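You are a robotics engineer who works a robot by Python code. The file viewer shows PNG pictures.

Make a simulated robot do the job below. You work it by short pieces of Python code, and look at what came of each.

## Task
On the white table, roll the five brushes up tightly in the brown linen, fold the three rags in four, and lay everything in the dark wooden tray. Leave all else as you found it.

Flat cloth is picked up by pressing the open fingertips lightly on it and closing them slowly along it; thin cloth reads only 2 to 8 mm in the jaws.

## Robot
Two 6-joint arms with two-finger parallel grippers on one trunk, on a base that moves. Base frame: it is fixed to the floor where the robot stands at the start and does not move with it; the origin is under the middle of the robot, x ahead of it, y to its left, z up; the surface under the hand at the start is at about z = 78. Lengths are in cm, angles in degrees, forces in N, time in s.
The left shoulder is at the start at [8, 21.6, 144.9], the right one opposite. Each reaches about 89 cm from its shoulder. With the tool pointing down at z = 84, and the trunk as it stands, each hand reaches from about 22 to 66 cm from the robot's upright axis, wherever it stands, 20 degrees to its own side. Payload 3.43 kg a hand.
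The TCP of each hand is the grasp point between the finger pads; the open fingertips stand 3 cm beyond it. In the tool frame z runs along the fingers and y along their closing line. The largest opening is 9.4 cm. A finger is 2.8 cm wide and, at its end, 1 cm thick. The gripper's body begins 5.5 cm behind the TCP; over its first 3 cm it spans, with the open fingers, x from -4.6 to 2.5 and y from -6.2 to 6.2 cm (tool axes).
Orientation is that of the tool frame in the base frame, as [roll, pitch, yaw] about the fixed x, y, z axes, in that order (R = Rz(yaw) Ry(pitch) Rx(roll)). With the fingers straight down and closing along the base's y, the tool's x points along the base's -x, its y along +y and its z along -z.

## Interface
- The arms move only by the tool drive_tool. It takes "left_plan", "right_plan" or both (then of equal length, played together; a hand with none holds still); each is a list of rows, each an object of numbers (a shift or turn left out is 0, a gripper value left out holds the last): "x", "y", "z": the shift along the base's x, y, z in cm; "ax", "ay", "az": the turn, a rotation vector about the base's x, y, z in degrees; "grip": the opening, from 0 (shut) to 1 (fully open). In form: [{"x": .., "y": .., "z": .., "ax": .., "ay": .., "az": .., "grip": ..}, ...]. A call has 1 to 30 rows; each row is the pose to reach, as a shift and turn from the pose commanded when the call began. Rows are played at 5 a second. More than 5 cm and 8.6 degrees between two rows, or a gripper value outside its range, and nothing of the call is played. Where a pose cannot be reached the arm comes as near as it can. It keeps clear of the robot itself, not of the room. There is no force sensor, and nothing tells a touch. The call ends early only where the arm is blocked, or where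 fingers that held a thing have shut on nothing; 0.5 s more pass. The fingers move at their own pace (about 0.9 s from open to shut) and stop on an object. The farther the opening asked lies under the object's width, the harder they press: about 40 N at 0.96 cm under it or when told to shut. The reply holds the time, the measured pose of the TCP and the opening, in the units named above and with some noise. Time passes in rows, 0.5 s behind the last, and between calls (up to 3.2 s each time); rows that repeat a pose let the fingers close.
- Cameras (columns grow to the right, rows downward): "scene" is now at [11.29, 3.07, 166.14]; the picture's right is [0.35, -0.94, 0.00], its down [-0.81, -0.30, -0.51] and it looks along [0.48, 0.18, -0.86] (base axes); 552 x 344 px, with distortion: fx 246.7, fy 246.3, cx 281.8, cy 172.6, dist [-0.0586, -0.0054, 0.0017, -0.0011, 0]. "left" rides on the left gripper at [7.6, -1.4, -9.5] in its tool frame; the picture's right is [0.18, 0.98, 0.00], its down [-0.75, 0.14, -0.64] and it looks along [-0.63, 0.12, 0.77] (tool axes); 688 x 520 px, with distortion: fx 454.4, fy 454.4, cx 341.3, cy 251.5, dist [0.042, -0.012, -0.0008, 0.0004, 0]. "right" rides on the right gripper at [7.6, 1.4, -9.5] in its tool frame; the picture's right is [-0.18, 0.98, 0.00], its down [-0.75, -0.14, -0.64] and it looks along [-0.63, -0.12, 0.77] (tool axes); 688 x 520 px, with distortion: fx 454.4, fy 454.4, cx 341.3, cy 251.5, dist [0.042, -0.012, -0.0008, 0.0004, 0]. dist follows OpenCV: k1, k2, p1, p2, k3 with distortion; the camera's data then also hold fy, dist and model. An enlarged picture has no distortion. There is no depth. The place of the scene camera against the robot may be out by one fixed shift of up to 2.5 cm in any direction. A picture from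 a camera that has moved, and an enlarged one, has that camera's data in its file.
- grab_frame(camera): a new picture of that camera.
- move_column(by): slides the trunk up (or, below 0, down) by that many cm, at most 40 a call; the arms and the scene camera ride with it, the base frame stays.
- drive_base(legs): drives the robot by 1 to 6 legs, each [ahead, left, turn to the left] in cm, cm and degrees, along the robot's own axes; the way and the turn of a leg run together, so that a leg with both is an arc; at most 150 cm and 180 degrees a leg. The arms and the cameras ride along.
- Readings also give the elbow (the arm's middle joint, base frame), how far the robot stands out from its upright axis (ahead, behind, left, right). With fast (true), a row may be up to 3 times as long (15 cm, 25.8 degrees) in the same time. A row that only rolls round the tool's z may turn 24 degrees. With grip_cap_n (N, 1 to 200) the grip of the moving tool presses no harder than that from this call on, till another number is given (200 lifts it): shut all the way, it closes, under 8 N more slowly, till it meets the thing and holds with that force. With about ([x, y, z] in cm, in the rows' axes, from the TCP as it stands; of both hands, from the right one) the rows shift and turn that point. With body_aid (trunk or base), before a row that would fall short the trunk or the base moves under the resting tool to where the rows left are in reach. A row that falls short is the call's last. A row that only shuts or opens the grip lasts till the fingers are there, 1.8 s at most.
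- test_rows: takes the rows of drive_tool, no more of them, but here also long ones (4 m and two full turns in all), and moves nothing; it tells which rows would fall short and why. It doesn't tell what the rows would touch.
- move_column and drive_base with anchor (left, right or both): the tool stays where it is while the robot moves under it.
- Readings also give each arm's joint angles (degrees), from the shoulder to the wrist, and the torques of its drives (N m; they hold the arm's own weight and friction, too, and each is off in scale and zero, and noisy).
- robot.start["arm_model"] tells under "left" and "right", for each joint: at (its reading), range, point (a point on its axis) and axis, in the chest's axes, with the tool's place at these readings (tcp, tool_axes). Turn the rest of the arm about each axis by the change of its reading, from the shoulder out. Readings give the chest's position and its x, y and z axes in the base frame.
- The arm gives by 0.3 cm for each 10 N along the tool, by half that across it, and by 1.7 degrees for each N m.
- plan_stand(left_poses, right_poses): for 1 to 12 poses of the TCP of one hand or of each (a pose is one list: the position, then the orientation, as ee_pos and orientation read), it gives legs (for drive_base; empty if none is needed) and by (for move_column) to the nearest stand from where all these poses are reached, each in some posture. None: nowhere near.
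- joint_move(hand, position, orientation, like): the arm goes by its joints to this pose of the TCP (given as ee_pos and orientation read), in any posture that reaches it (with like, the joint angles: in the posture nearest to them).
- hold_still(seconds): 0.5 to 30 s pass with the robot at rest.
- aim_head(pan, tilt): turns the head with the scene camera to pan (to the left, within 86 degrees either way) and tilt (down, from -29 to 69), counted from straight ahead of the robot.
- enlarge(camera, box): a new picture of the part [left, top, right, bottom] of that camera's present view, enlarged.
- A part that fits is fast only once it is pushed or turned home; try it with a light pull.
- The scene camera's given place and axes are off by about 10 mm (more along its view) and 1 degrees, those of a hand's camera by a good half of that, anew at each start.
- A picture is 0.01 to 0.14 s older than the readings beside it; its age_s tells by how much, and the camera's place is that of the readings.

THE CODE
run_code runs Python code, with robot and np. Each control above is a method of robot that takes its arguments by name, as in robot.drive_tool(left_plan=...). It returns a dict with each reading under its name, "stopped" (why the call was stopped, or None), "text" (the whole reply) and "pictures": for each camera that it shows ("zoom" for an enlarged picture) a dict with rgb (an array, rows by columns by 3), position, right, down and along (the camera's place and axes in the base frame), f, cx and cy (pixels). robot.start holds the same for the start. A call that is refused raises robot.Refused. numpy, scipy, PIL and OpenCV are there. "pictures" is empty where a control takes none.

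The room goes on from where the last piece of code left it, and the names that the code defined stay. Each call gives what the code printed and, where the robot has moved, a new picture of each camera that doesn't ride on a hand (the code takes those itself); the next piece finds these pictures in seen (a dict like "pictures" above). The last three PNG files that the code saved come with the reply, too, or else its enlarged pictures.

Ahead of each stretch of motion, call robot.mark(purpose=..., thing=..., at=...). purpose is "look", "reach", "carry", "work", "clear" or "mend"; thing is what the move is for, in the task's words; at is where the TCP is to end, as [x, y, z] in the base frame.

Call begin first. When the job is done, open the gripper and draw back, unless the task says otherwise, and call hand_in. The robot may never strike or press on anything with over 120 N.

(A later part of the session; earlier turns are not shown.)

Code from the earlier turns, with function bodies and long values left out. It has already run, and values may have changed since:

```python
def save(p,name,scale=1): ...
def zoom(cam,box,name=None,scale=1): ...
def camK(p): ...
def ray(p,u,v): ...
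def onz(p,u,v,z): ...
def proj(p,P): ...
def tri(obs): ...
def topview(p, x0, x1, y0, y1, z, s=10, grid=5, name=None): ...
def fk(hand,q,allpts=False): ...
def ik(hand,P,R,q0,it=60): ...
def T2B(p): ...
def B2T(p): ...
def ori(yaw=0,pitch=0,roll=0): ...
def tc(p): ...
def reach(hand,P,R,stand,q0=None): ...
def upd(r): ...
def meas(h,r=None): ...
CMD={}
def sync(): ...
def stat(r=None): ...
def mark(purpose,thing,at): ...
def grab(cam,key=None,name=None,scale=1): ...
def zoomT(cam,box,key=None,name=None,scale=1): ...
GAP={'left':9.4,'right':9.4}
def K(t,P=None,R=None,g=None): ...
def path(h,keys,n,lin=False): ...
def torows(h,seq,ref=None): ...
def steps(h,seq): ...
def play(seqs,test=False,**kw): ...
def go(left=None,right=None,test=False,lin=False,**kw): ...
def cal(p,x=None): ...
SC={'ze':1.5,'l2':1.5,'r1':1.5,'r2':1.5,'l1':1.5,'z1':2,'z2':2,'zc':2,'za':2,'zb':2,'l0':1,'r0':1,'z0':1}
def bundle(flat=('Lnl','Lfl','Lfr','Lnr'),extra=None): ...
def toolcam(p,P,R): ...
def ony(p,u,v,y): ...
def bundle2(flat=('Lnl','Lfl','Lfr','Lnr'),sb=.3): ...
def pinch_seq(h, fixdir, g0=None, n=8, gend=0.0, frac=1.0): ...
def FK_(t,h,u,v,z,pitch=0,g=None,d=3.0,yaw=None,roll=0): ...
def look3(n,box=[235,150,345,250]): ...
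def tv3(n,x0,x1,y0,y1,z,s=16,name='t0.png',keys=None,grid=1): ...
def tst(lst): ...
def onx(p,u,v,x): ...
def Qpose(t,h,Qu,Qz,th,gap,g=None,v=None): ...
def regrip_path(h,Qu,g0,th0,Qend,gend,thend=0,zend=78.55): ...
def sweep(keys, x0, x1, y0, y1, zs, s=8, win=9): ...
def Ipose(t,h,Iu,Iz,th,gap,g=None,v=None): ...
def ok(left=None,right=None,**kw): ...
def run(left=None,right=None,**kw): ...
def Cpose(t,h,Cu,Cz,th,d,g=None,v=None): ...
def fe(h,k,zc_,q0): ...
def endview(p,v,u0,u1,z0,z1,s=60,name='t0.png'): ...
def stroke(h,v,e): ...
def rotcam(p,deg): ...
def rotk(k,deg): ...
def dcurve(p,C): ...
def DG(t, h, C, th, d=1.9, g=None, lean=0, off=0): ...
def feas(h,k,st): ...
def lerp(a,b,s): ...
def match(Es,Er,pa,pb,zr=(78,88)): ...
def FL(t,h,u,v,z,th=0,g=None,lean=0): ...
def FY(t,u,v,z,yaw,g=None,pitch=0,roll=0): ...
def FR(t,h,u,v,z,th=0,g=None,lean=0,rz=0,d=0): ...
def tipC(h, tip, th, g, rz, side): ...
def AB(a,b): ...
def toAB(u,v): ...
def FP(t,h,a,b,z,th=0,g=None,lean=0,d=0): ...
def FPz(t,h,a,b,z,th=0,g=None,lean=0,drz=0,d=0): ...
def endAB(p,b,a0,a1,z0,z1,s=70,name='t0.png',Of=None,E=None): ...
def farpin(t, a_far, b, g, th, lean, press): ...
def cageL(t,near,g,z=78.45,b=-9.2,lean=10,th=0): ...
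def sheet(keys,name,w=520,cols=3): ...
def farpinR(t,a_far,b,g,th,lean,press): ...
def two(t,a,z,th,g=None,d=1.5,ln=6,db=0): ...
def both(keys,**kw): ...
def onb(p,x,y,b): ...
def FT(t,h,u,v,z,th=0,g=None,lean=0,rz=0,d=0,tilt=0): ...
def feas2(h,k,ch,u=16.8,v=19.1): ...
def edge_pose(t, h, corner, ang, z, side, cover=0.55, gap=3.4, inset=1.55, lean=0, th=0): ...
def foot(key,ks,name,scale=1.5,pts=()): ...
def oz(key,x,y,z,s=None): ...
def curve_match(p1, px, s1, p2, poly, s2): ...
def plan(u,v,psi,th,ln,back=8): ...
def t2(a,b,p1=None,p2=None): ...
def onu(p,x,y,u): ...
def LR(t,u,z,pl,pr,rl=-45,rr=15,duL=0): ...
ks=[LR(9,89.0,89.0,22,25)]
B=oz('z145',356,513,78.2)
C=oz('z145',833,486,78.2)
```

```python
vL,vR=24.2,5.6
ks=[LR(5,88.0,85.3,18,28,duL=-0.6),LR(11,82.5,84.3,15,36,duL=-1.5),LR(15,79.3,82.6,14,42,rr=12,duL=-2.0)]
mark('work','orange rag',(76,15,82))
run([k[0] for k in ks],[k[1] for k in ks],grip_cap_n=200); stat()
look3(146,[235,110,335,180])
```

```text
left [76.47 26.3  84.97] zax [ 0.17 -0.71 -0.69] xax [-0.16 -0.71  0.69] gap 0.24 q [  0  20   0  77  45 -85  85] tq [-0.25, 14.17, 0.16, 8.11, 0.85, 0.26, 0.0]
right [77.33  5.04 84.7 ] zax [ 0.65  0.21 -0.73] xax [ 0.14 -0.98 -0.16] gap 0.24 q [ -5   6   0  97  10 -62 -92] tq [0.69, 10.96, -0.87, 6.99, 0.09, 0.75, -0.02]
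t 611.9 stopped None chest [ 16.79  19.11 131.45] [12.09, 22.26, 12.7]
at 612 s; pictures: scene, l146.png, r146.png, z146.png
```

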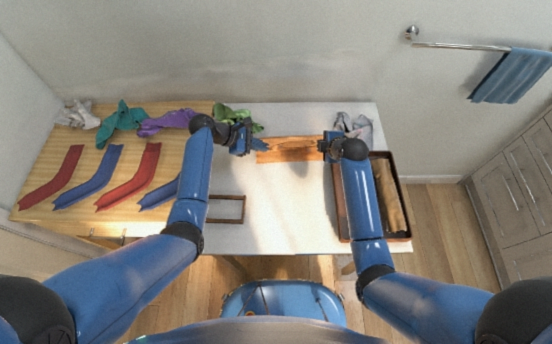

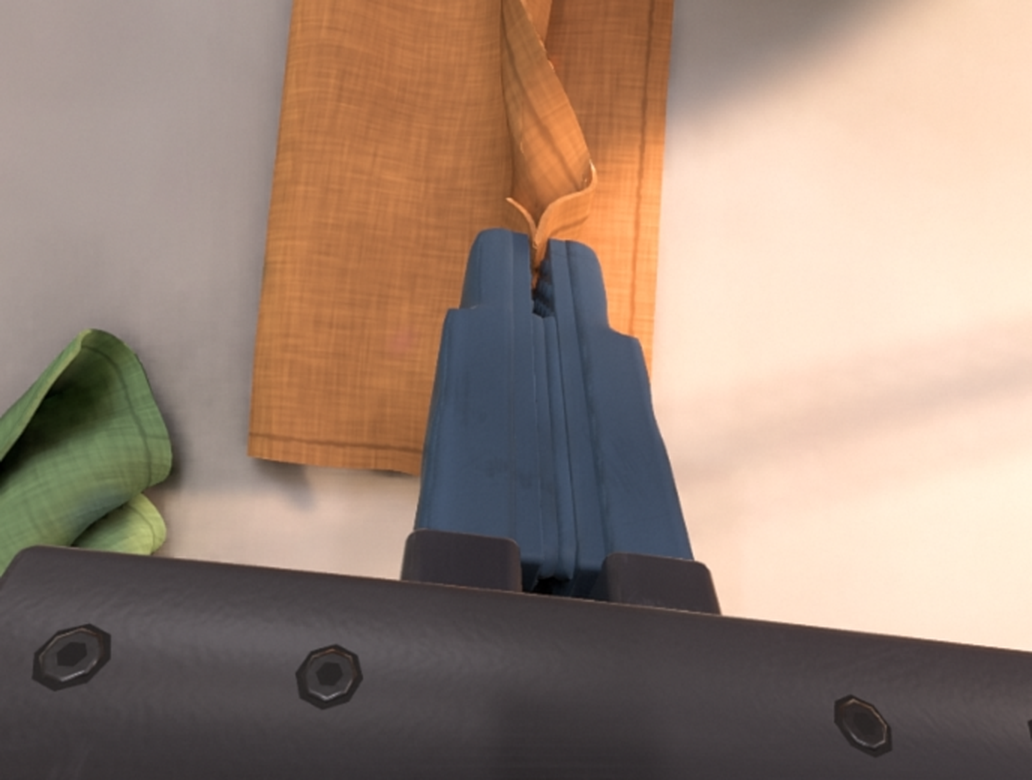

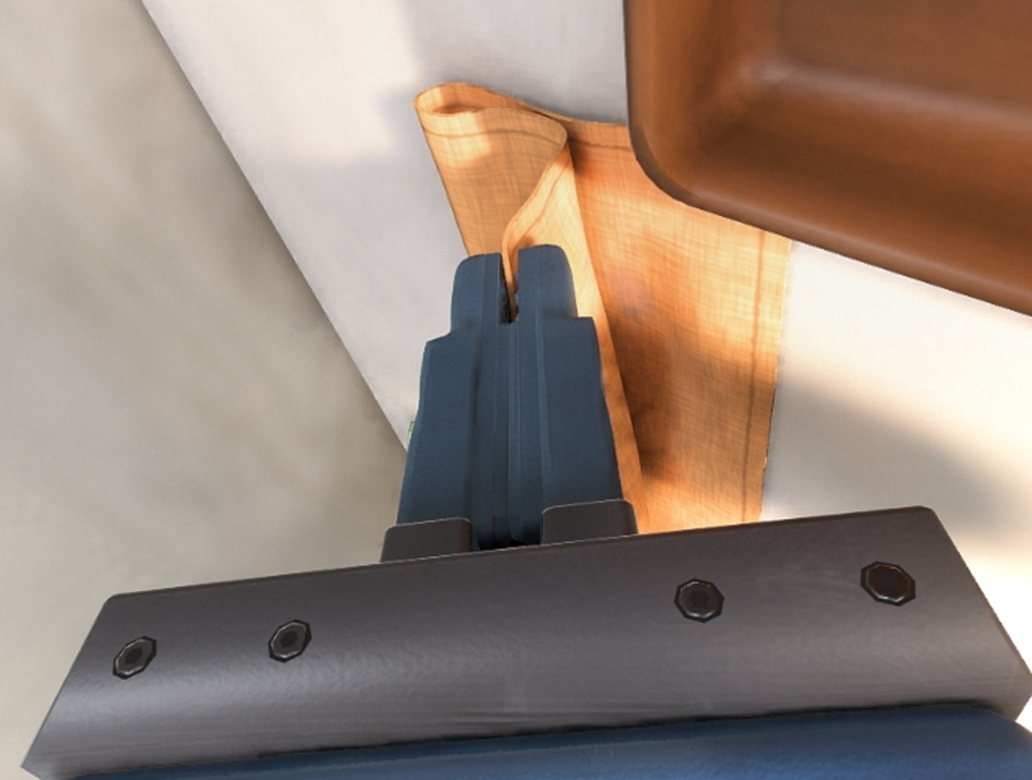

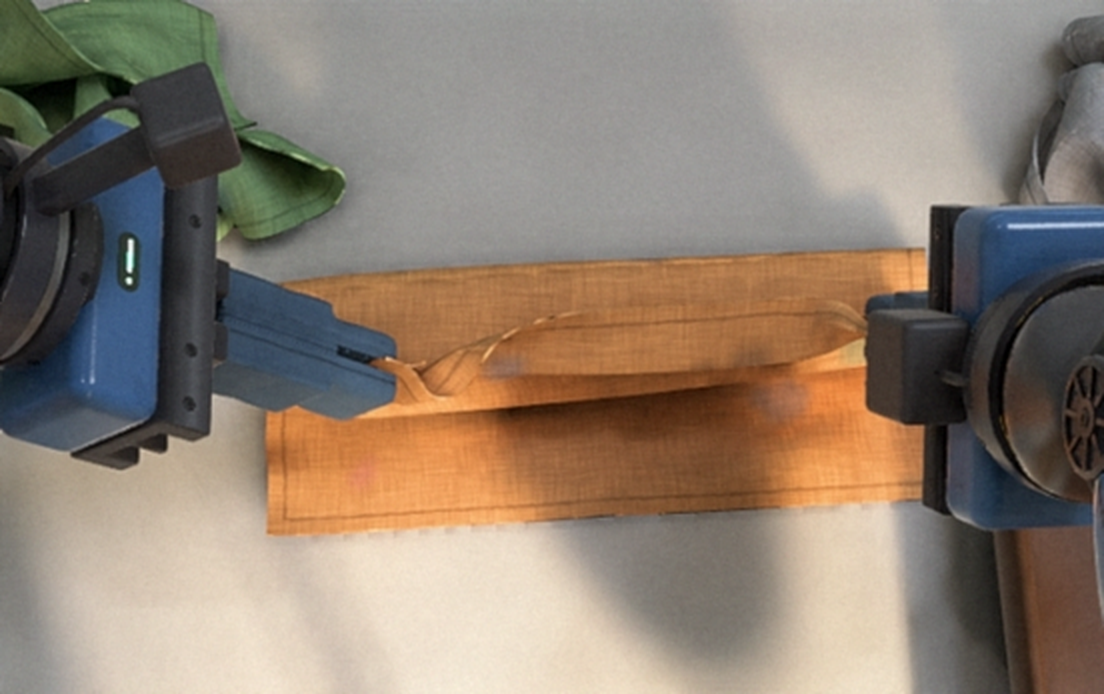

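```python
def onv(p,x,y,v):
    c,w=ray(p,x,y); return c+w*(v-c[1])/w[1]
r=cal('r146')
pts=[(628,124),(570,116),(500,95),(450,83),(416,98),(432,114),(490,107),(540,113),(567,133),(540,180),(510,220),(503,245),(514,315)]
Q=[onv(r,x/1.5,y/1.5,v) for (x,y),v in zip(pts,[3.9,3.9,4,4.1,4.1,4.1,4.1,4.1,4.1,4.1,4.1,4.1,4.0])]
for q in Q: print(q)
print('len',sum(np.linalg.norm(Q[i+1]-Q[i]) for i in range(len(Q)-1))+Q[0][0]-75.04)
print(oz('l146',248,457,79.0),oz('z146',268,535,78.2),oz('z146',290,283,79),oz('z146',600,258,79),oz('z146',900,248,79))
```

```text
[79.35  3.9  77.91]
[80.83  3.9  78.21]
[83.22  4.   78.07]
[85.09  4.1  78.06]
[85.51  4.1  79.02]
[84.53  4.1  79.4 ]
[83.24  4.1  78.49]
[81.83  4.1  78.17]
[80.68  4.1  78.57]
[80.16  4.1  80.3 ]
[79.91  4.1  81.72]
[79.53  4.1  82.42]
[77.97  4.   83.93]
len 22.65992320104442
[84.15 28.67 79.  ] [73.45 28.04 78.2 ] [83.91 27.68 79.  ] [85.02 16.12 79.  ] [85.44  4.86 79.  ]
at 612 s; pictures: none, as the robot has not moved
```

```python
L=[FY(4,75.2,24.2,81.6,90,pitch=14,roll=-45),FY(8,74.6,24.2,80.2,90,pitch=14,roll=-45)]
Rk=[FY(4,76.9,5.5,81.0,90,pitch=38,roll=8),FY(8,76.5,5.4,79.5,90,pitch=35,roll=5)]
run(L,Rk,grip_cap_n=200); stat()
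look3(147,[235,110,335,180])
```

```text
left [73.8  26.32 82.25] zax [ 0.17 -0.71 -0.69] xax [-0.16 -0.71  0.69] gap 0.24 q [  0  16   0  78  46 -83  83] tq [-0.17, 12.34, 0.34, 8.81, 0.63, 0.21, 0.07]
right [74.86  5.2  81.89] zax [ 0.57  0.09 -0.82] xax [ 0.05 -1.   -0.07] gap 0.24 q [ -8   5   0  97   0 -67 -83] tq [0.92, 10.11, -0.84, 6.5, -0.22, 0.55, 0.04]
t 613.9 stopped None chest [ 16.82  19.11 131.44] [12.09, 22.26, 12.7]
at 614 s; pictures: scene, l147.png, r147.png, z147.png
```

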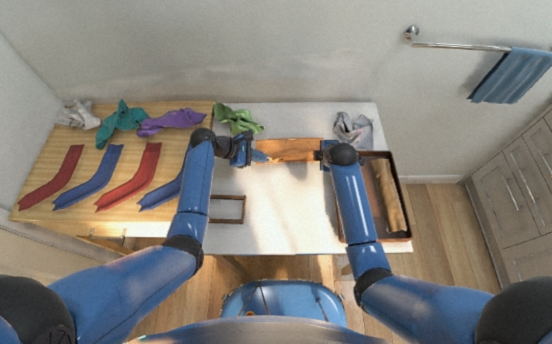

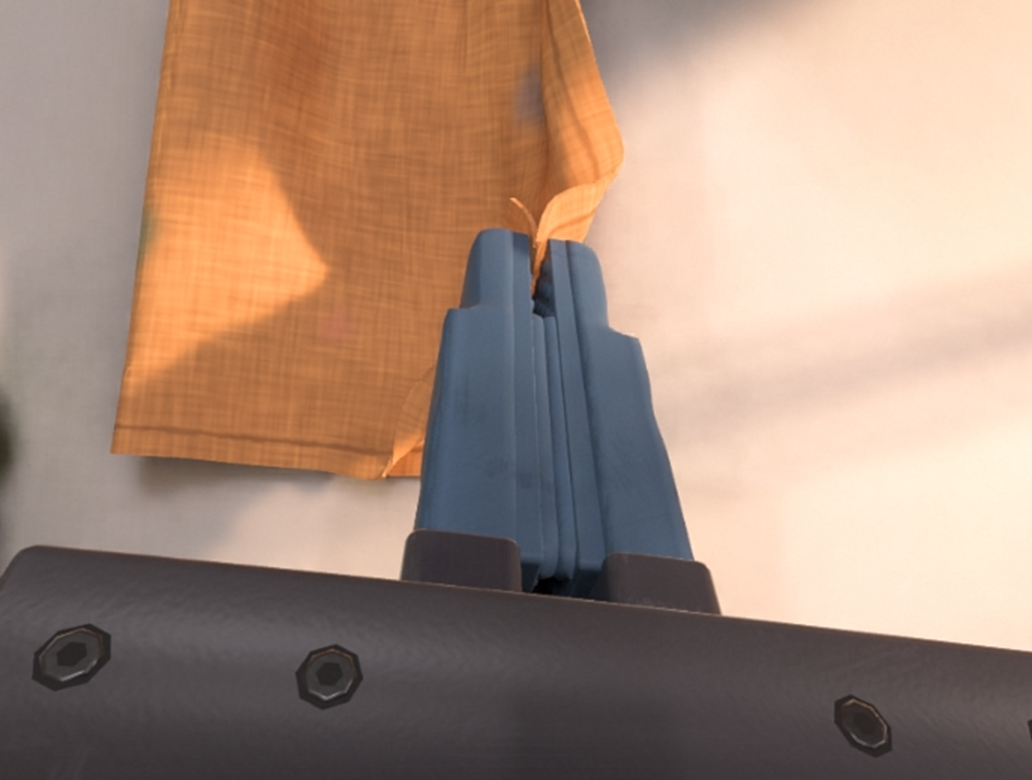

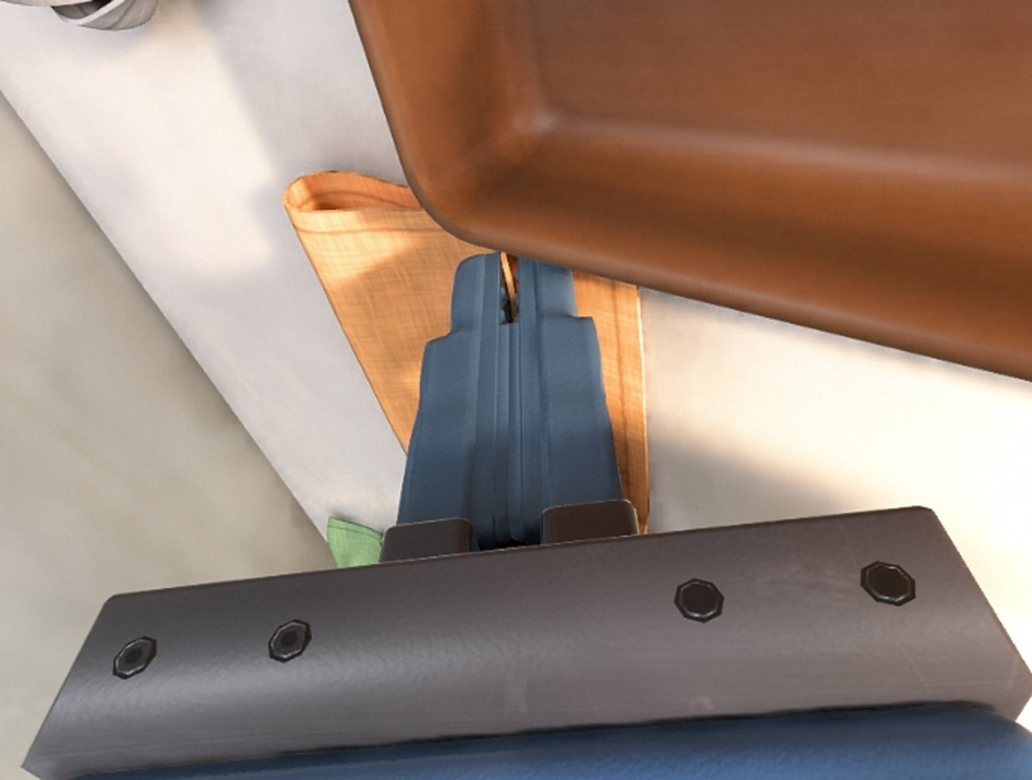

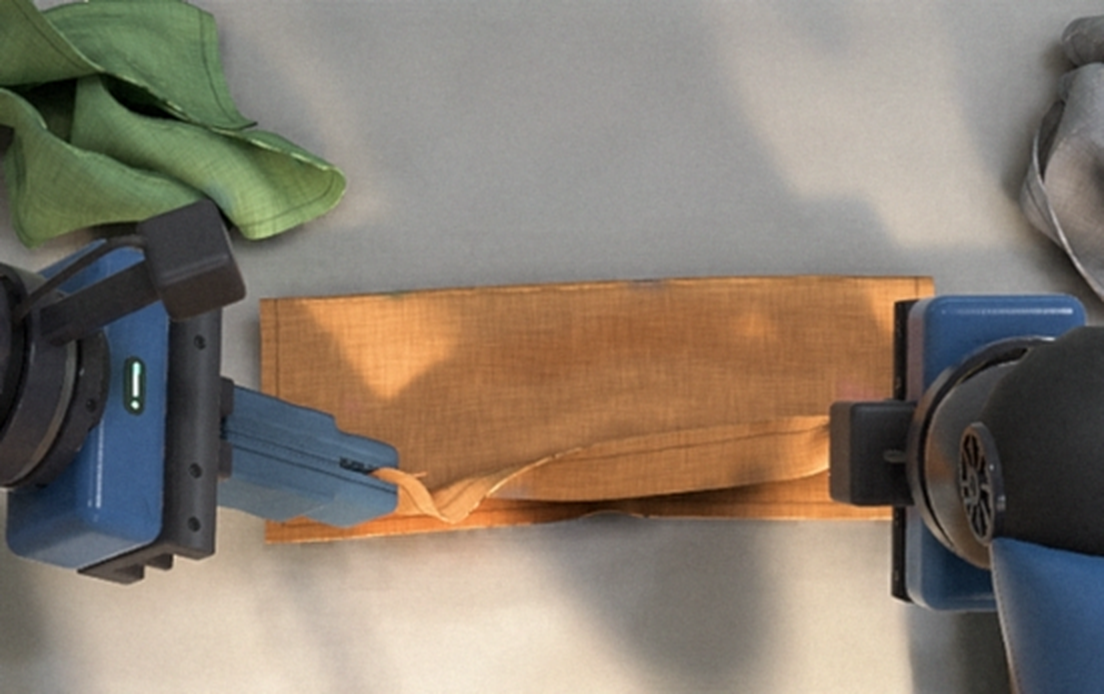

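```python
GAP['left']=0.24; GAP['right']=0.24
PL,RL=CMD['left']; PR,RR=CMD['right']
yR=RR[:,1]*np.sign(RR[2,1])
mark('clear','orange rag',PR+[-4,0.5,3])
L=[K(4,PL+[0,0.2,0.4],RL,3.0),K(9,PL+[-1.6,1.0,0.5],RL,3.6)]
Rk=[K(4,PR+yR*0.8+[-0.3,0,0],RR,1.9),K(9,PR+yR*0.8+[-3.6,0.3,0.3],RR,1.9)]
run(L,Rk,lin=True,grip_cap_n=200); stat()
look3(148,[235,110,335,180])
```

```text
left [72.16 27.3  82.8 ] zax [ 0.17 -0.71 -0.69] xax [-0.17 -0.71  0.69] gap 3.62 q [  1  13   0  83  46 -86  84] tq [-0.55, 12.8, 0.29, 8.52, 0.89, 0.23, -0.01]
right [71.87  5.42 82.58] zax [ 0.57  0.09 -0.82] xax [ 0.06 -1.   -0.07] gap 1.92 q [-10   1   0 103   0 -69 -82] tq [-0.09, 8.54, -0.88, 6.74, -0.07, 0.69, 0.06]
t 616.2 stopped None chest [ 16.77  19.1  131.44] [12.09, 22.26, 12.7]
at 616 s; pictures: scene, l148.png, r148.png, z148.png
```

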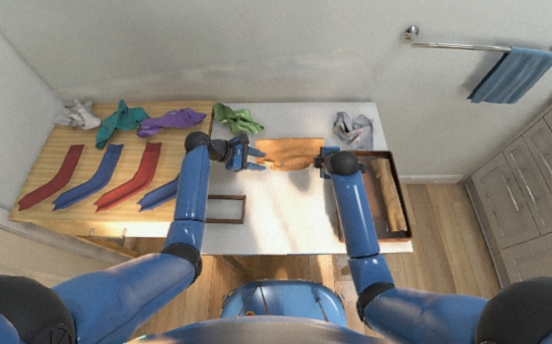

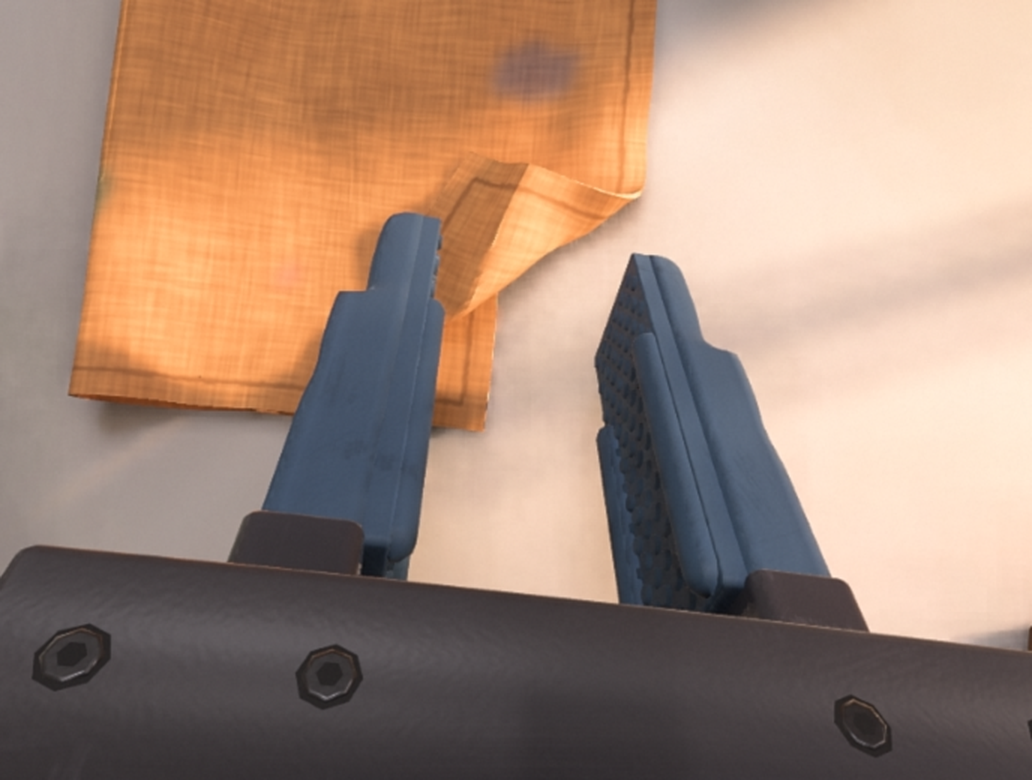

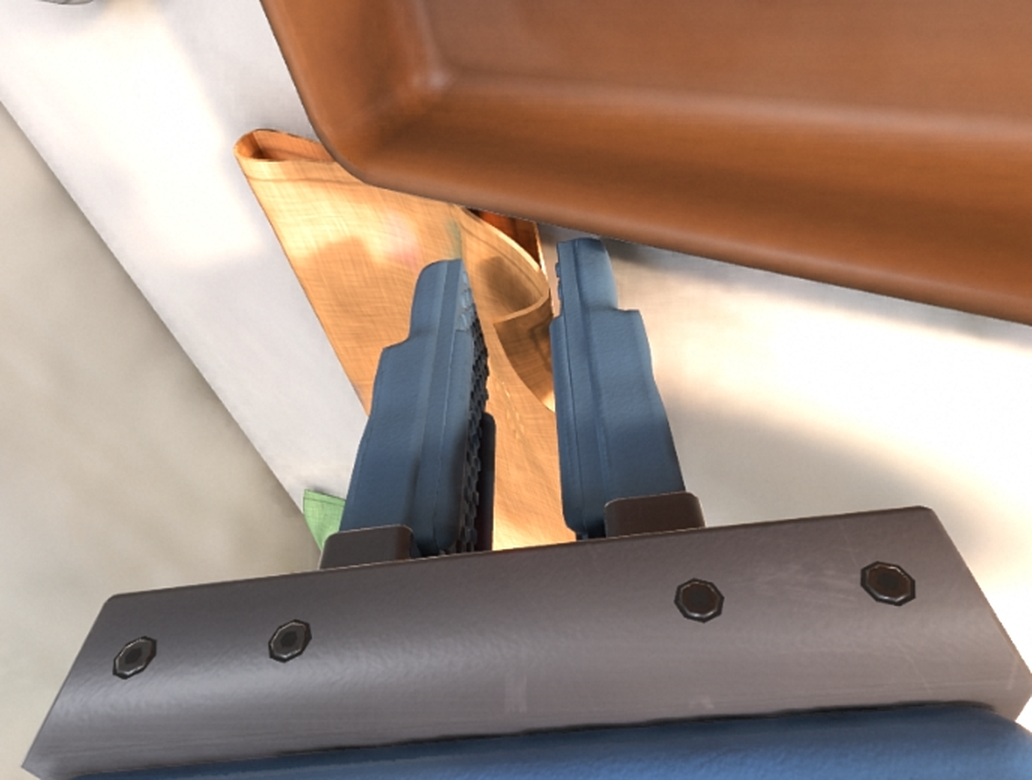

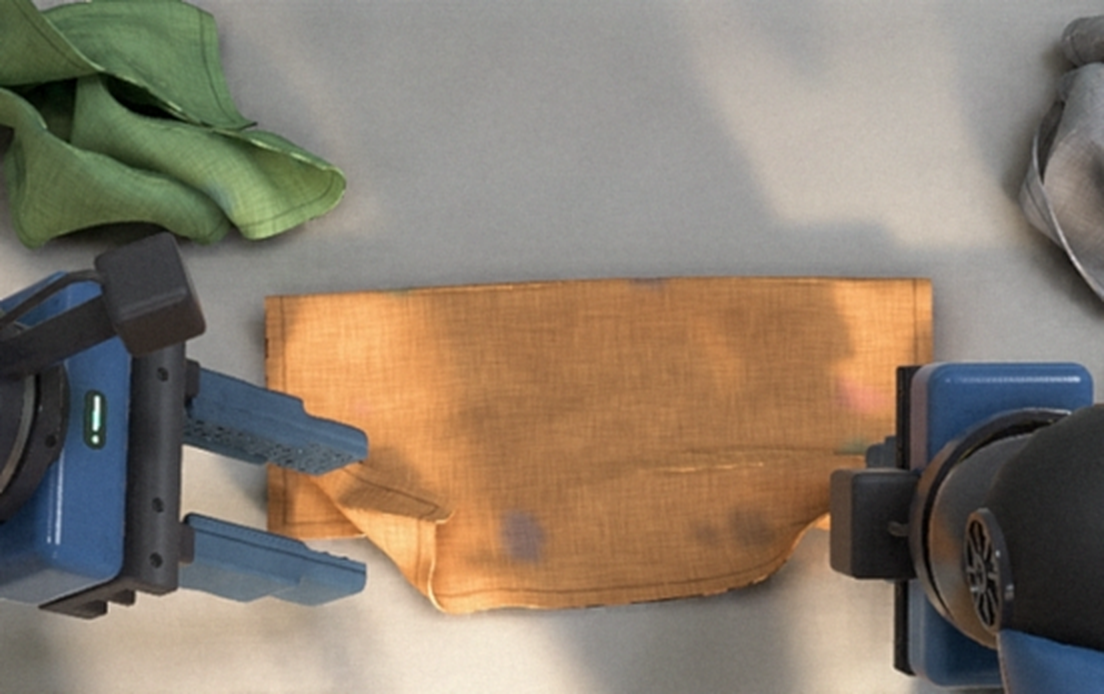

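```python
zoomT('scene',[250,145,290,175],'y148','y148.png',1.8); SC['y148']=1.8
zoomT('right',[270,110,410,300],'rz148','rz148.png',1.8); SC['rz148']=1.8
zoomT('left',[250,80,450,240],'lz148','lz148.png',1.5); SC['lz148']=1.5
for nm,px,zz in [('B',(268,540),78.2),('fold L',(266,296),79),('fold R',(932,278),79),('top edge',(520,608),78.3),('top edge',(720,594),78.3)]: print(nm,oz('z148',*px,zz))
```

```text
B [73.23 28.03 78.2 ]
fold L [83.32 28.55 79.  ]
fold R [84.03  3.78 79.  ]
top edge [70.39 19.1  78.3 ]
top edge [70.93 12.13 78.3 ]
at 616 s; pictures: y148.png, rz148.png, lz148.png
```

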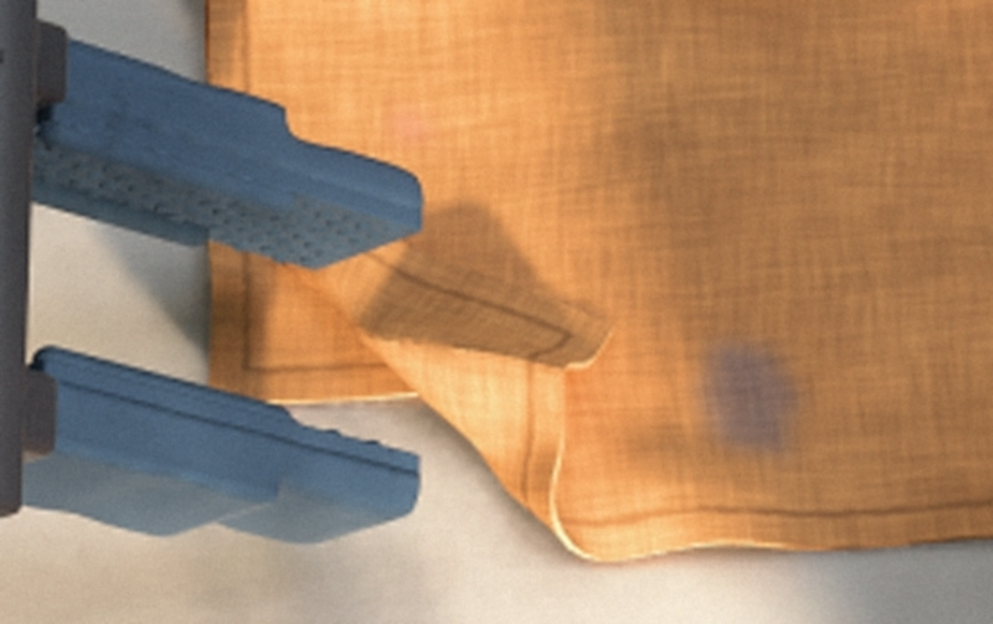

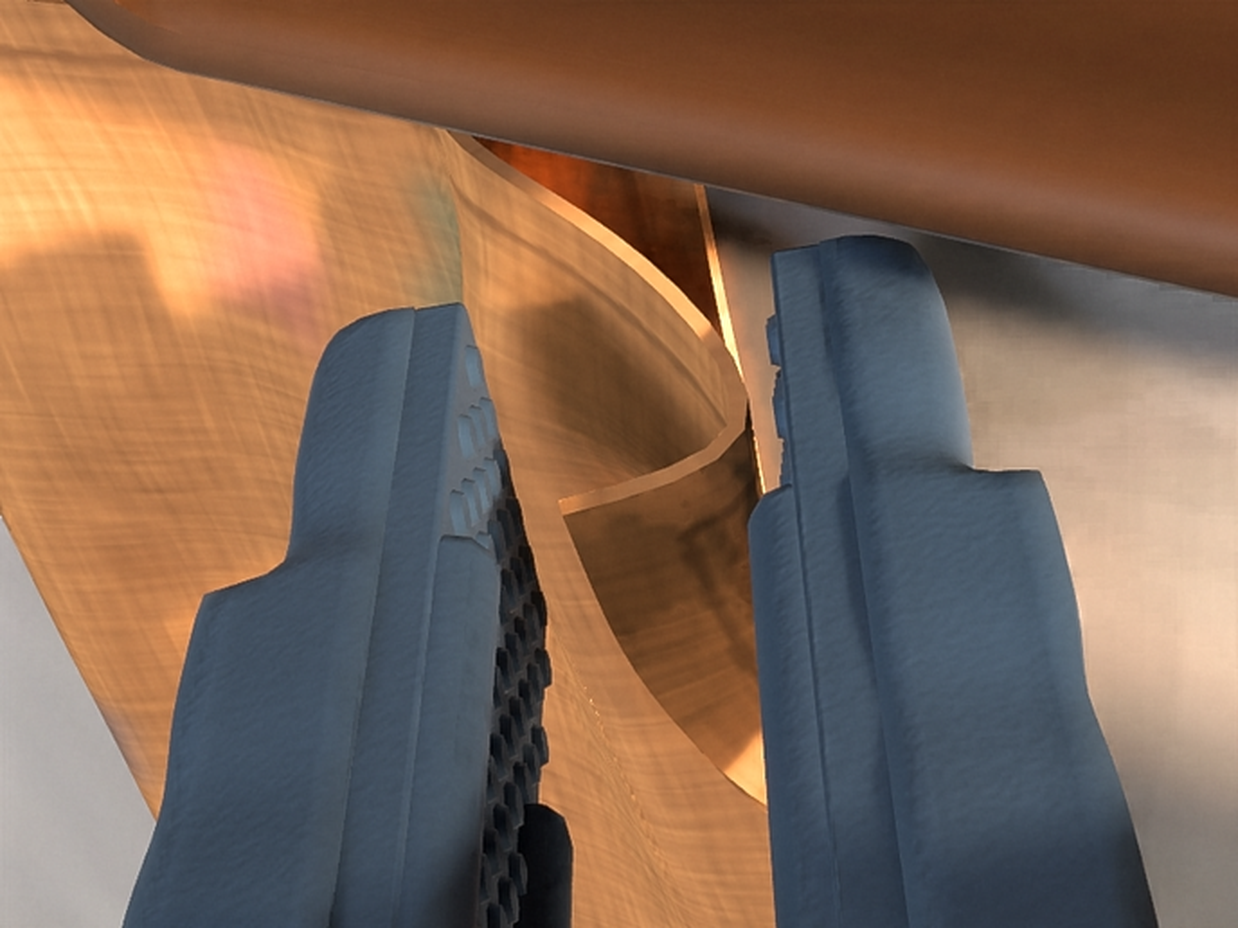

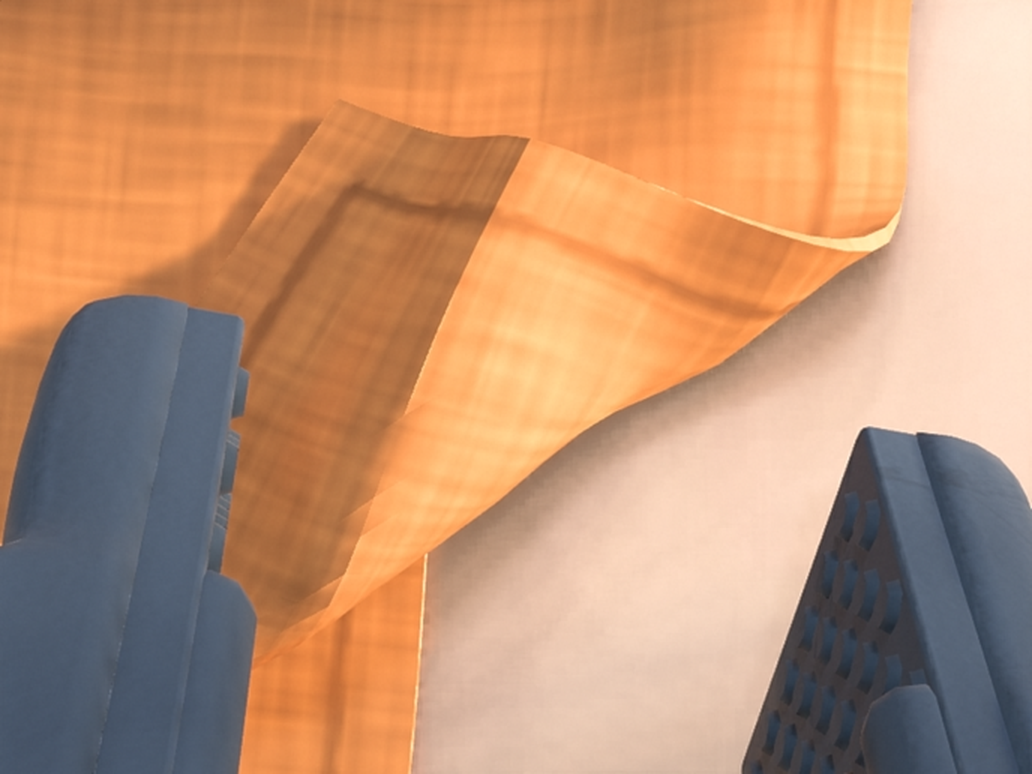

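```python
def T2(k1,a,k2,b): return tri([(cal(k1),a[0]/SC.get(k1,1.5),a[1]/SC.get(k1,1.5)),(cal(k2),b[0]/SC.get(k2,1.5),b[1]/SC.get(k2,1.5))])
print('ridge',T2('lz148',(528,137),'y148',(565,368)),'tip',T2('lz148',(338,100),'y148',(612,318)),'hem',T2('lz148',(355,186),'y148',(573,337)),'near fold',T2('lz148',(893,235),'y148',(585,556)))
r=cal('rz148')
for nm,px in [('bend',(450,132)),('mid',(650,260)),('apex',(745,410)),('tip',(560,505)),('Cedge',(705,200))]:
    print(nm,[onv(r,px[0]/1.8,px[1]/1.8,v) for v in (3.8,5,6.5)])
print(onz(r,705/1.8,200/1.8,78.2))
for h in ('left','right'):
    P,R=meas(h); print(h,P+3*R[:,2])
```

```text
ridge (array([73.12, 22.03, 79.56]), [0.04, 0.04]) tip (array([74.81, 21.34, 78.35]), [0.0, 0.0]) hem (array([74.58, 21.97, 78.18]), [0.04, 0.04]) near fold (array([70.5 , 21.75, 77.8 ]), [0.01, 0.01])
bend [array([75.21,  3.8 , 79.63]), array([76.68,  5.  , 78.14]), array([78.51,  6.5 , 76.29])]
mid [array([73.01,  3.8 , 80.42]), array([74.15,  5.  , 79.06]), array([75.57,  6.5 , 77.36])]
apex [array([71.67,  3.8 , 81.47]), array([72.6 ,  5.  , 80.27]), array([73.76,  6.5 , 78.76])]
tip [array([72.21,  3.8 , 82.57]), array([73.23,  5.  , 81.53]), array([74.49,  6.5 , 80.24])]
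Cedge [array([73.03,  3.8 , 79.75]), array([74.17,  5.  , 78.28]), array([75.59,  6.5 , 76.45])]
[74.23  5.07 78.2 ]
left [72.68 25.18 80.74]
right [73.57  5.7  80.13]
at 616 s; pictures: none, as the robot has not moved
```

```python
def FL(t,u,v,z,yaw,g=None,roll=0,pitch=0):
    k=FY(t,u,v,z,yaw,g=g,pitch=pitch,roll=roll)
    # raise so that the lowest fingertip corner is at z
    R=k['R']; gg=0.3 if g is None else g
    k['P'][2]+=1.4*abs(R[2,0])+(gg/2+1.0)*abs(R[2,1]); return k
L=[FL(4,73.6,23.3,81.5,78,g=2.2,roll=-22),FL(8,76.2,19.8,80.6,55,g=0.5,roll=-4),FL(10,76.1,19.9,78.85,46,g=0.5),FL(19,68.2,28.1,78.6,46,g=0.5),FL(23,70,27,82.0,68,g=2.6)]
Rk=[FL(5,72.6,5.6,80.9,90,g=4.4,pitch=3),FL(9,72.7,5.6,78.85,90,g=4.4),FL(17,66.6,5.6,78.55,90,g=4.4),FL(23,70,5.6,82.0,90,g=2.6)]
mark('mend','orange rag',(70,16,82))
run(L,Rk,grip_cap_n=200); stat()
look3(149,[235,110,335,190])
```

```text
left [69.77 27.05 85.  ] zax [ 0.  0. -1.] xax [-0.37 -0.93 -0.  ] gap 2.59 q [ -17   20    0   89    0 -109   85] tq [-0.42, 13.25, 0.39, 7.93, 0.06, 0.14, -0.06]
right [70.06  5.64 84.92] zax [-0.01 -0.   -1.  ] xax [ 0. -1.  0.] gap 2.62 q [ -10   18    0   91    0 -110  -80] tq [0.34, 12.52, -0.79, 6.23, -0.03, -0.1, 0.04]
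t 621.3 stopped None chest [ 16.81  19.1  131.44] [12.09, 22.26, 12.7]
at 621 s; pictures: scene, l149.png, r149.png, z149.png
```

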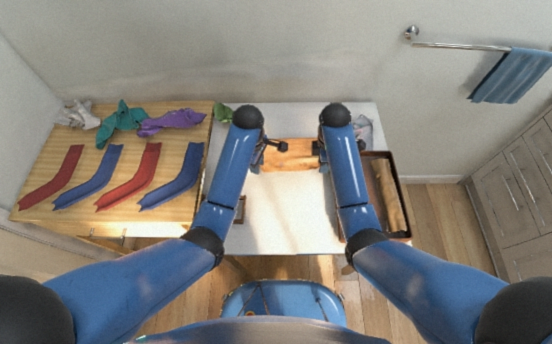

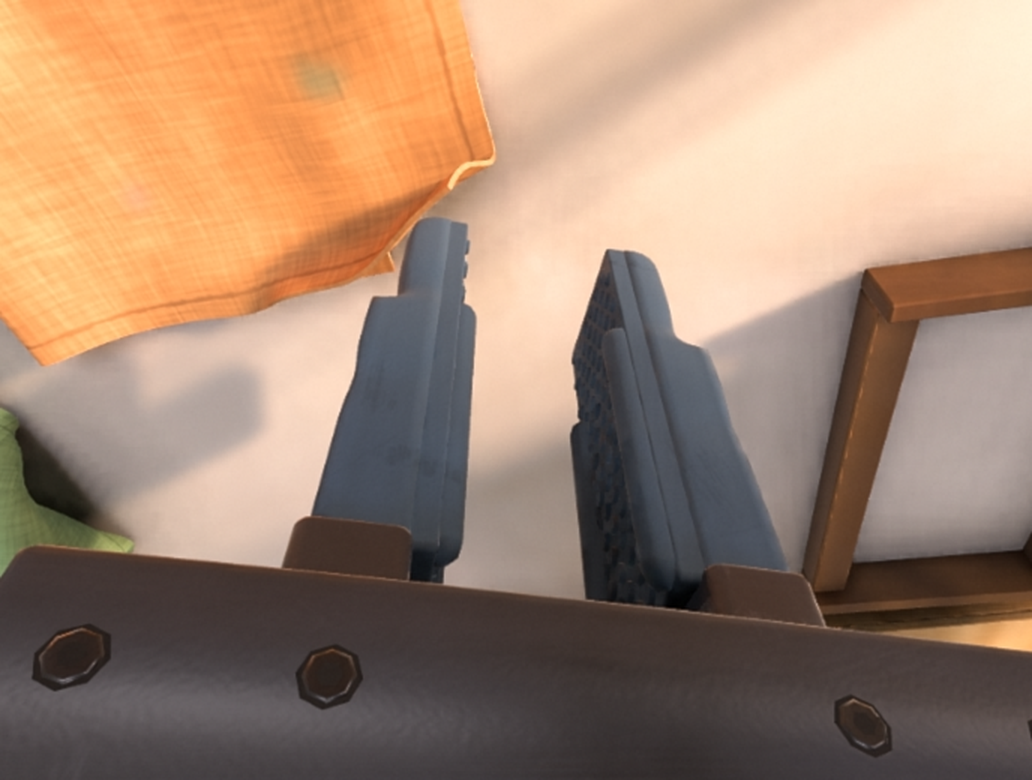

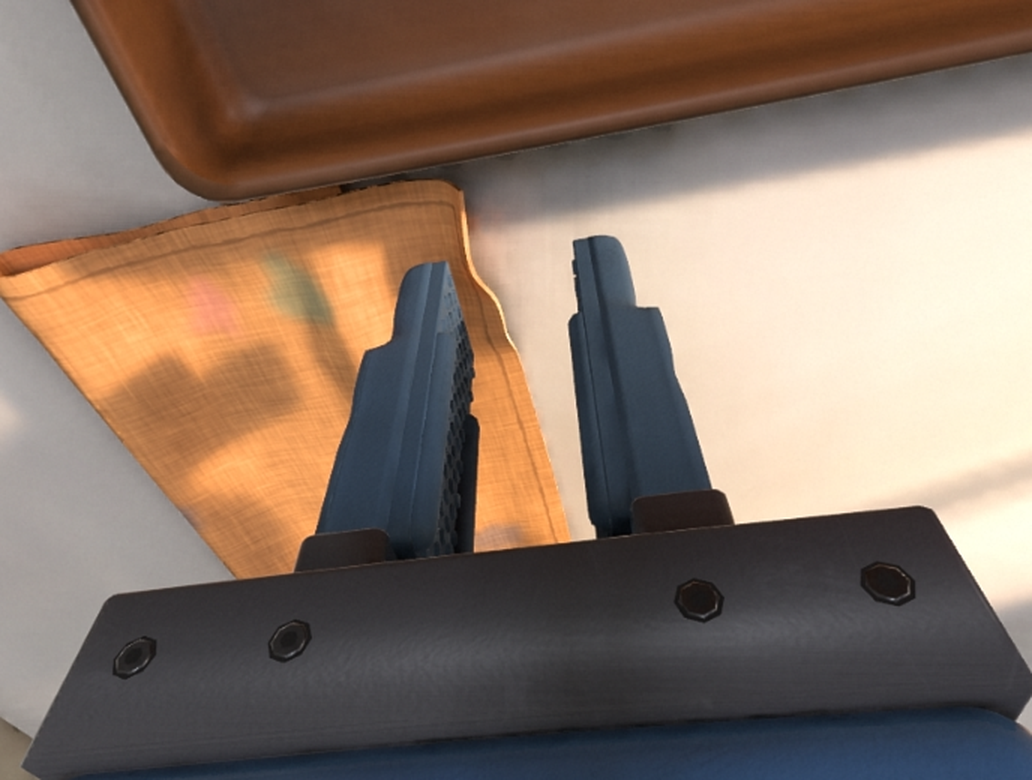

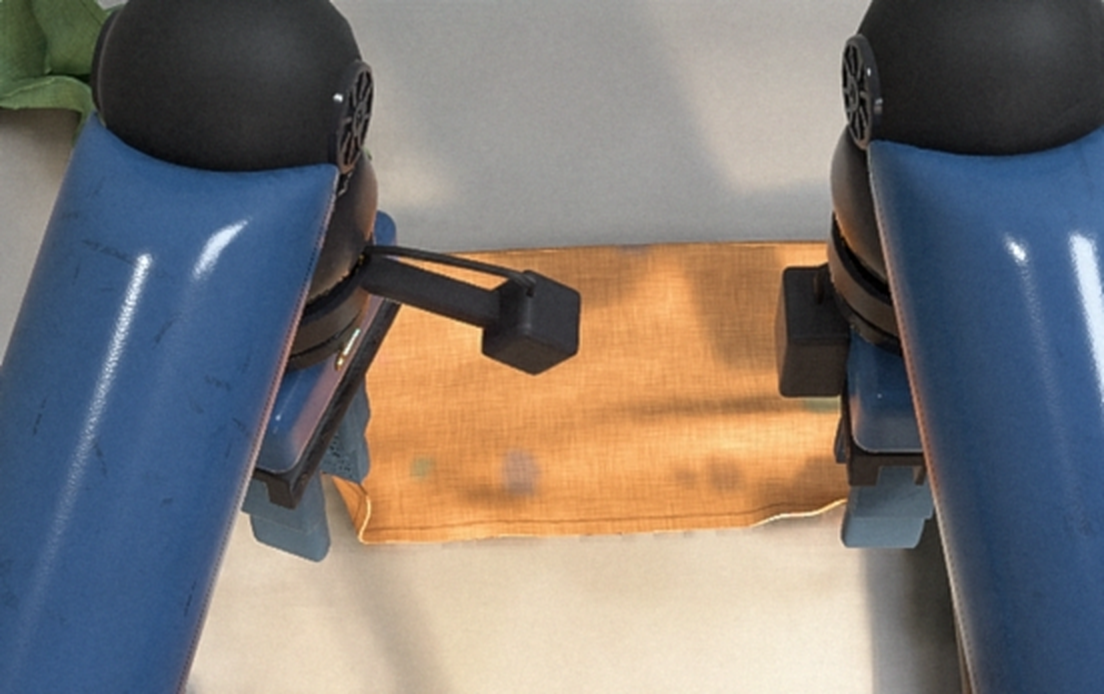

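```python
zoomT('left',[210,60,390,220],'lz149','lz149.png',1.5); SC['lz149']=1.5
print('left: near edge',oz('l149',494,158,78.3),oz('l149',458,0,78.3),'B',oz('l149',393,271,78.2),'side',oz('l149',380,262,78.5),oz('l149',250,315,78.5),'fold',oz('l149',45,366,79))
print('right: D',oz('r149',460,188,78.4),'edge',oz('r149',515,345,78.4),oz('r149',565,535,78.3),'side',oz('r149',380,183,78.4),'C',oz('r149',340,187,78.2),'fold',oz('r149',0,275,79))
print(oz('z149',363,544,78.3),oz('z149',600,535,78.3),oz('z149',750,526,78.3),oz('z149',460,252,79),oz('z149',800,240,79))
```

```text
left: near edge [70.19 25.69 78.3 ] [70.24 22.4  78.3 ] B [73.44 28.23 78.2 ] side [73.59 27.75 78.5 ] [77.55 28.69 78.5 ] fold [83.49 28.98 79.  ]
right: D [71.33  4.22 78.4 ] edge [70.81  9.47 78.4 ] [70.5  19.24 78.3 ] side [73.31  3.73 78.4 ] C [74.42  3.74 78.2 ] fold [83.86  4.27 79.  ]
[69.87 25.48 78.3 ] [70.25 16.08 78.3 ] [70.64 10.11 78.3 ] [83.65 21.83 79.  ] [84.21  7.36 79.  ]
at 621 s; pictures: lz149.png
```

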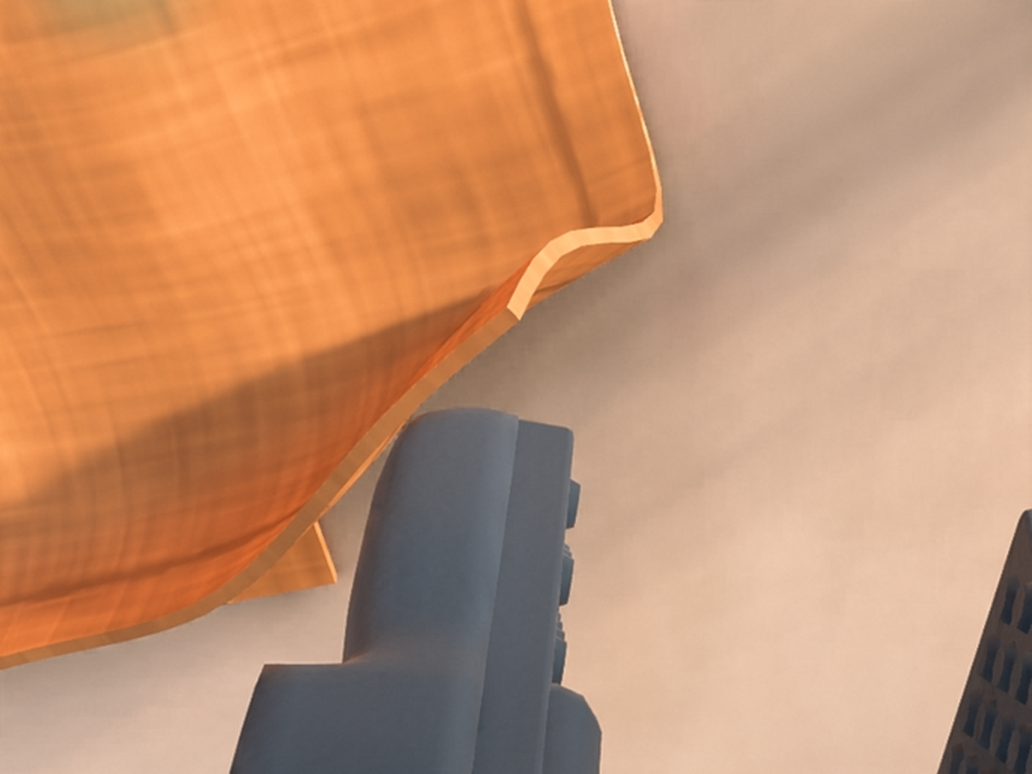

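```python
g0=2.6
L=[FL(3,71.0,24.0,82.5,84,g=g0,pitch=2),FL(5,72.07,23.3,81.5,90,g=g0,pitch=2.5),FL(9,72.07,23.3,78.02,90,g=g0,pitch=2.5)]
Rk=[FL(5,72.85,5.6,81.0,90,g=g0,pitch=2.5),FL(9,72.85,5.6,78.02,90,g=g0,pitch=2.5)]
mark('mend','orange rag',(72.5,14,81))
run(L,Rk,grip_cap_n=200); stat()
grab('left','l150a','l150a.png',1.0)
a=np.array([1,0,0.0])
play({'left':pinch_seq('left',a,n=6),'right':pinch_seq('right',a,n=6)},grip_cap_n=200); stat()
grab('left','l150','l150.png',1.5); grab('right','r150','r150.png',1.5)
```

```text
left [71.65 23.37 81.25] zax [ 0.05 -0.   -1.  ] xax [ 0.01 -1.    0.  ] gap 2.59 q [-21  22   0  78  -1 -98 111] tq [-0.52, 13.05, 0.24, 7.43, 0.05, 0.09, -0.01]
right [72.74  5.68 81.2 ] zax [ 0.04 -0.   -1.  ] xax [ 0. -1.  0.] gap 2.62 q [ -10   20    0   82    0 -100  -80] tq [0.33, 12.15, -0.86, 4.94, 0.0, -0.08, 0.02]
t 623.4 stopped None chest [ 16.68  19.12 131.46] [12.09, 22.26, 12.7]
left [72.77 23.32 81.21] zax [ 0.05 -0.   -1.  ] xax [ 0.01 -1.    0.  ] gap 0.03 q [-20  24   0  75  -1 -97 110] tq [-0.52, 14.99, 0.28, 8.19, -0.03, 0.13, -0.01]
right [73.84  5.65 81.21] zax [ 0.04 -0.   -1.  ] xax [ 0. -1.  0.] gap 0.16 q [-10  22   0  79   0 -99 -81] tq [0.76, 12.56, -0.91, 5.03, -0.1, 0.14, 0.01]
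t 630.0 stopped None chest [ 16.72  19.13 131.45] [12.08, 22.26, 12.7]
at 630 s; pictures: scene, l150a.png, l150.png, r150.png
```

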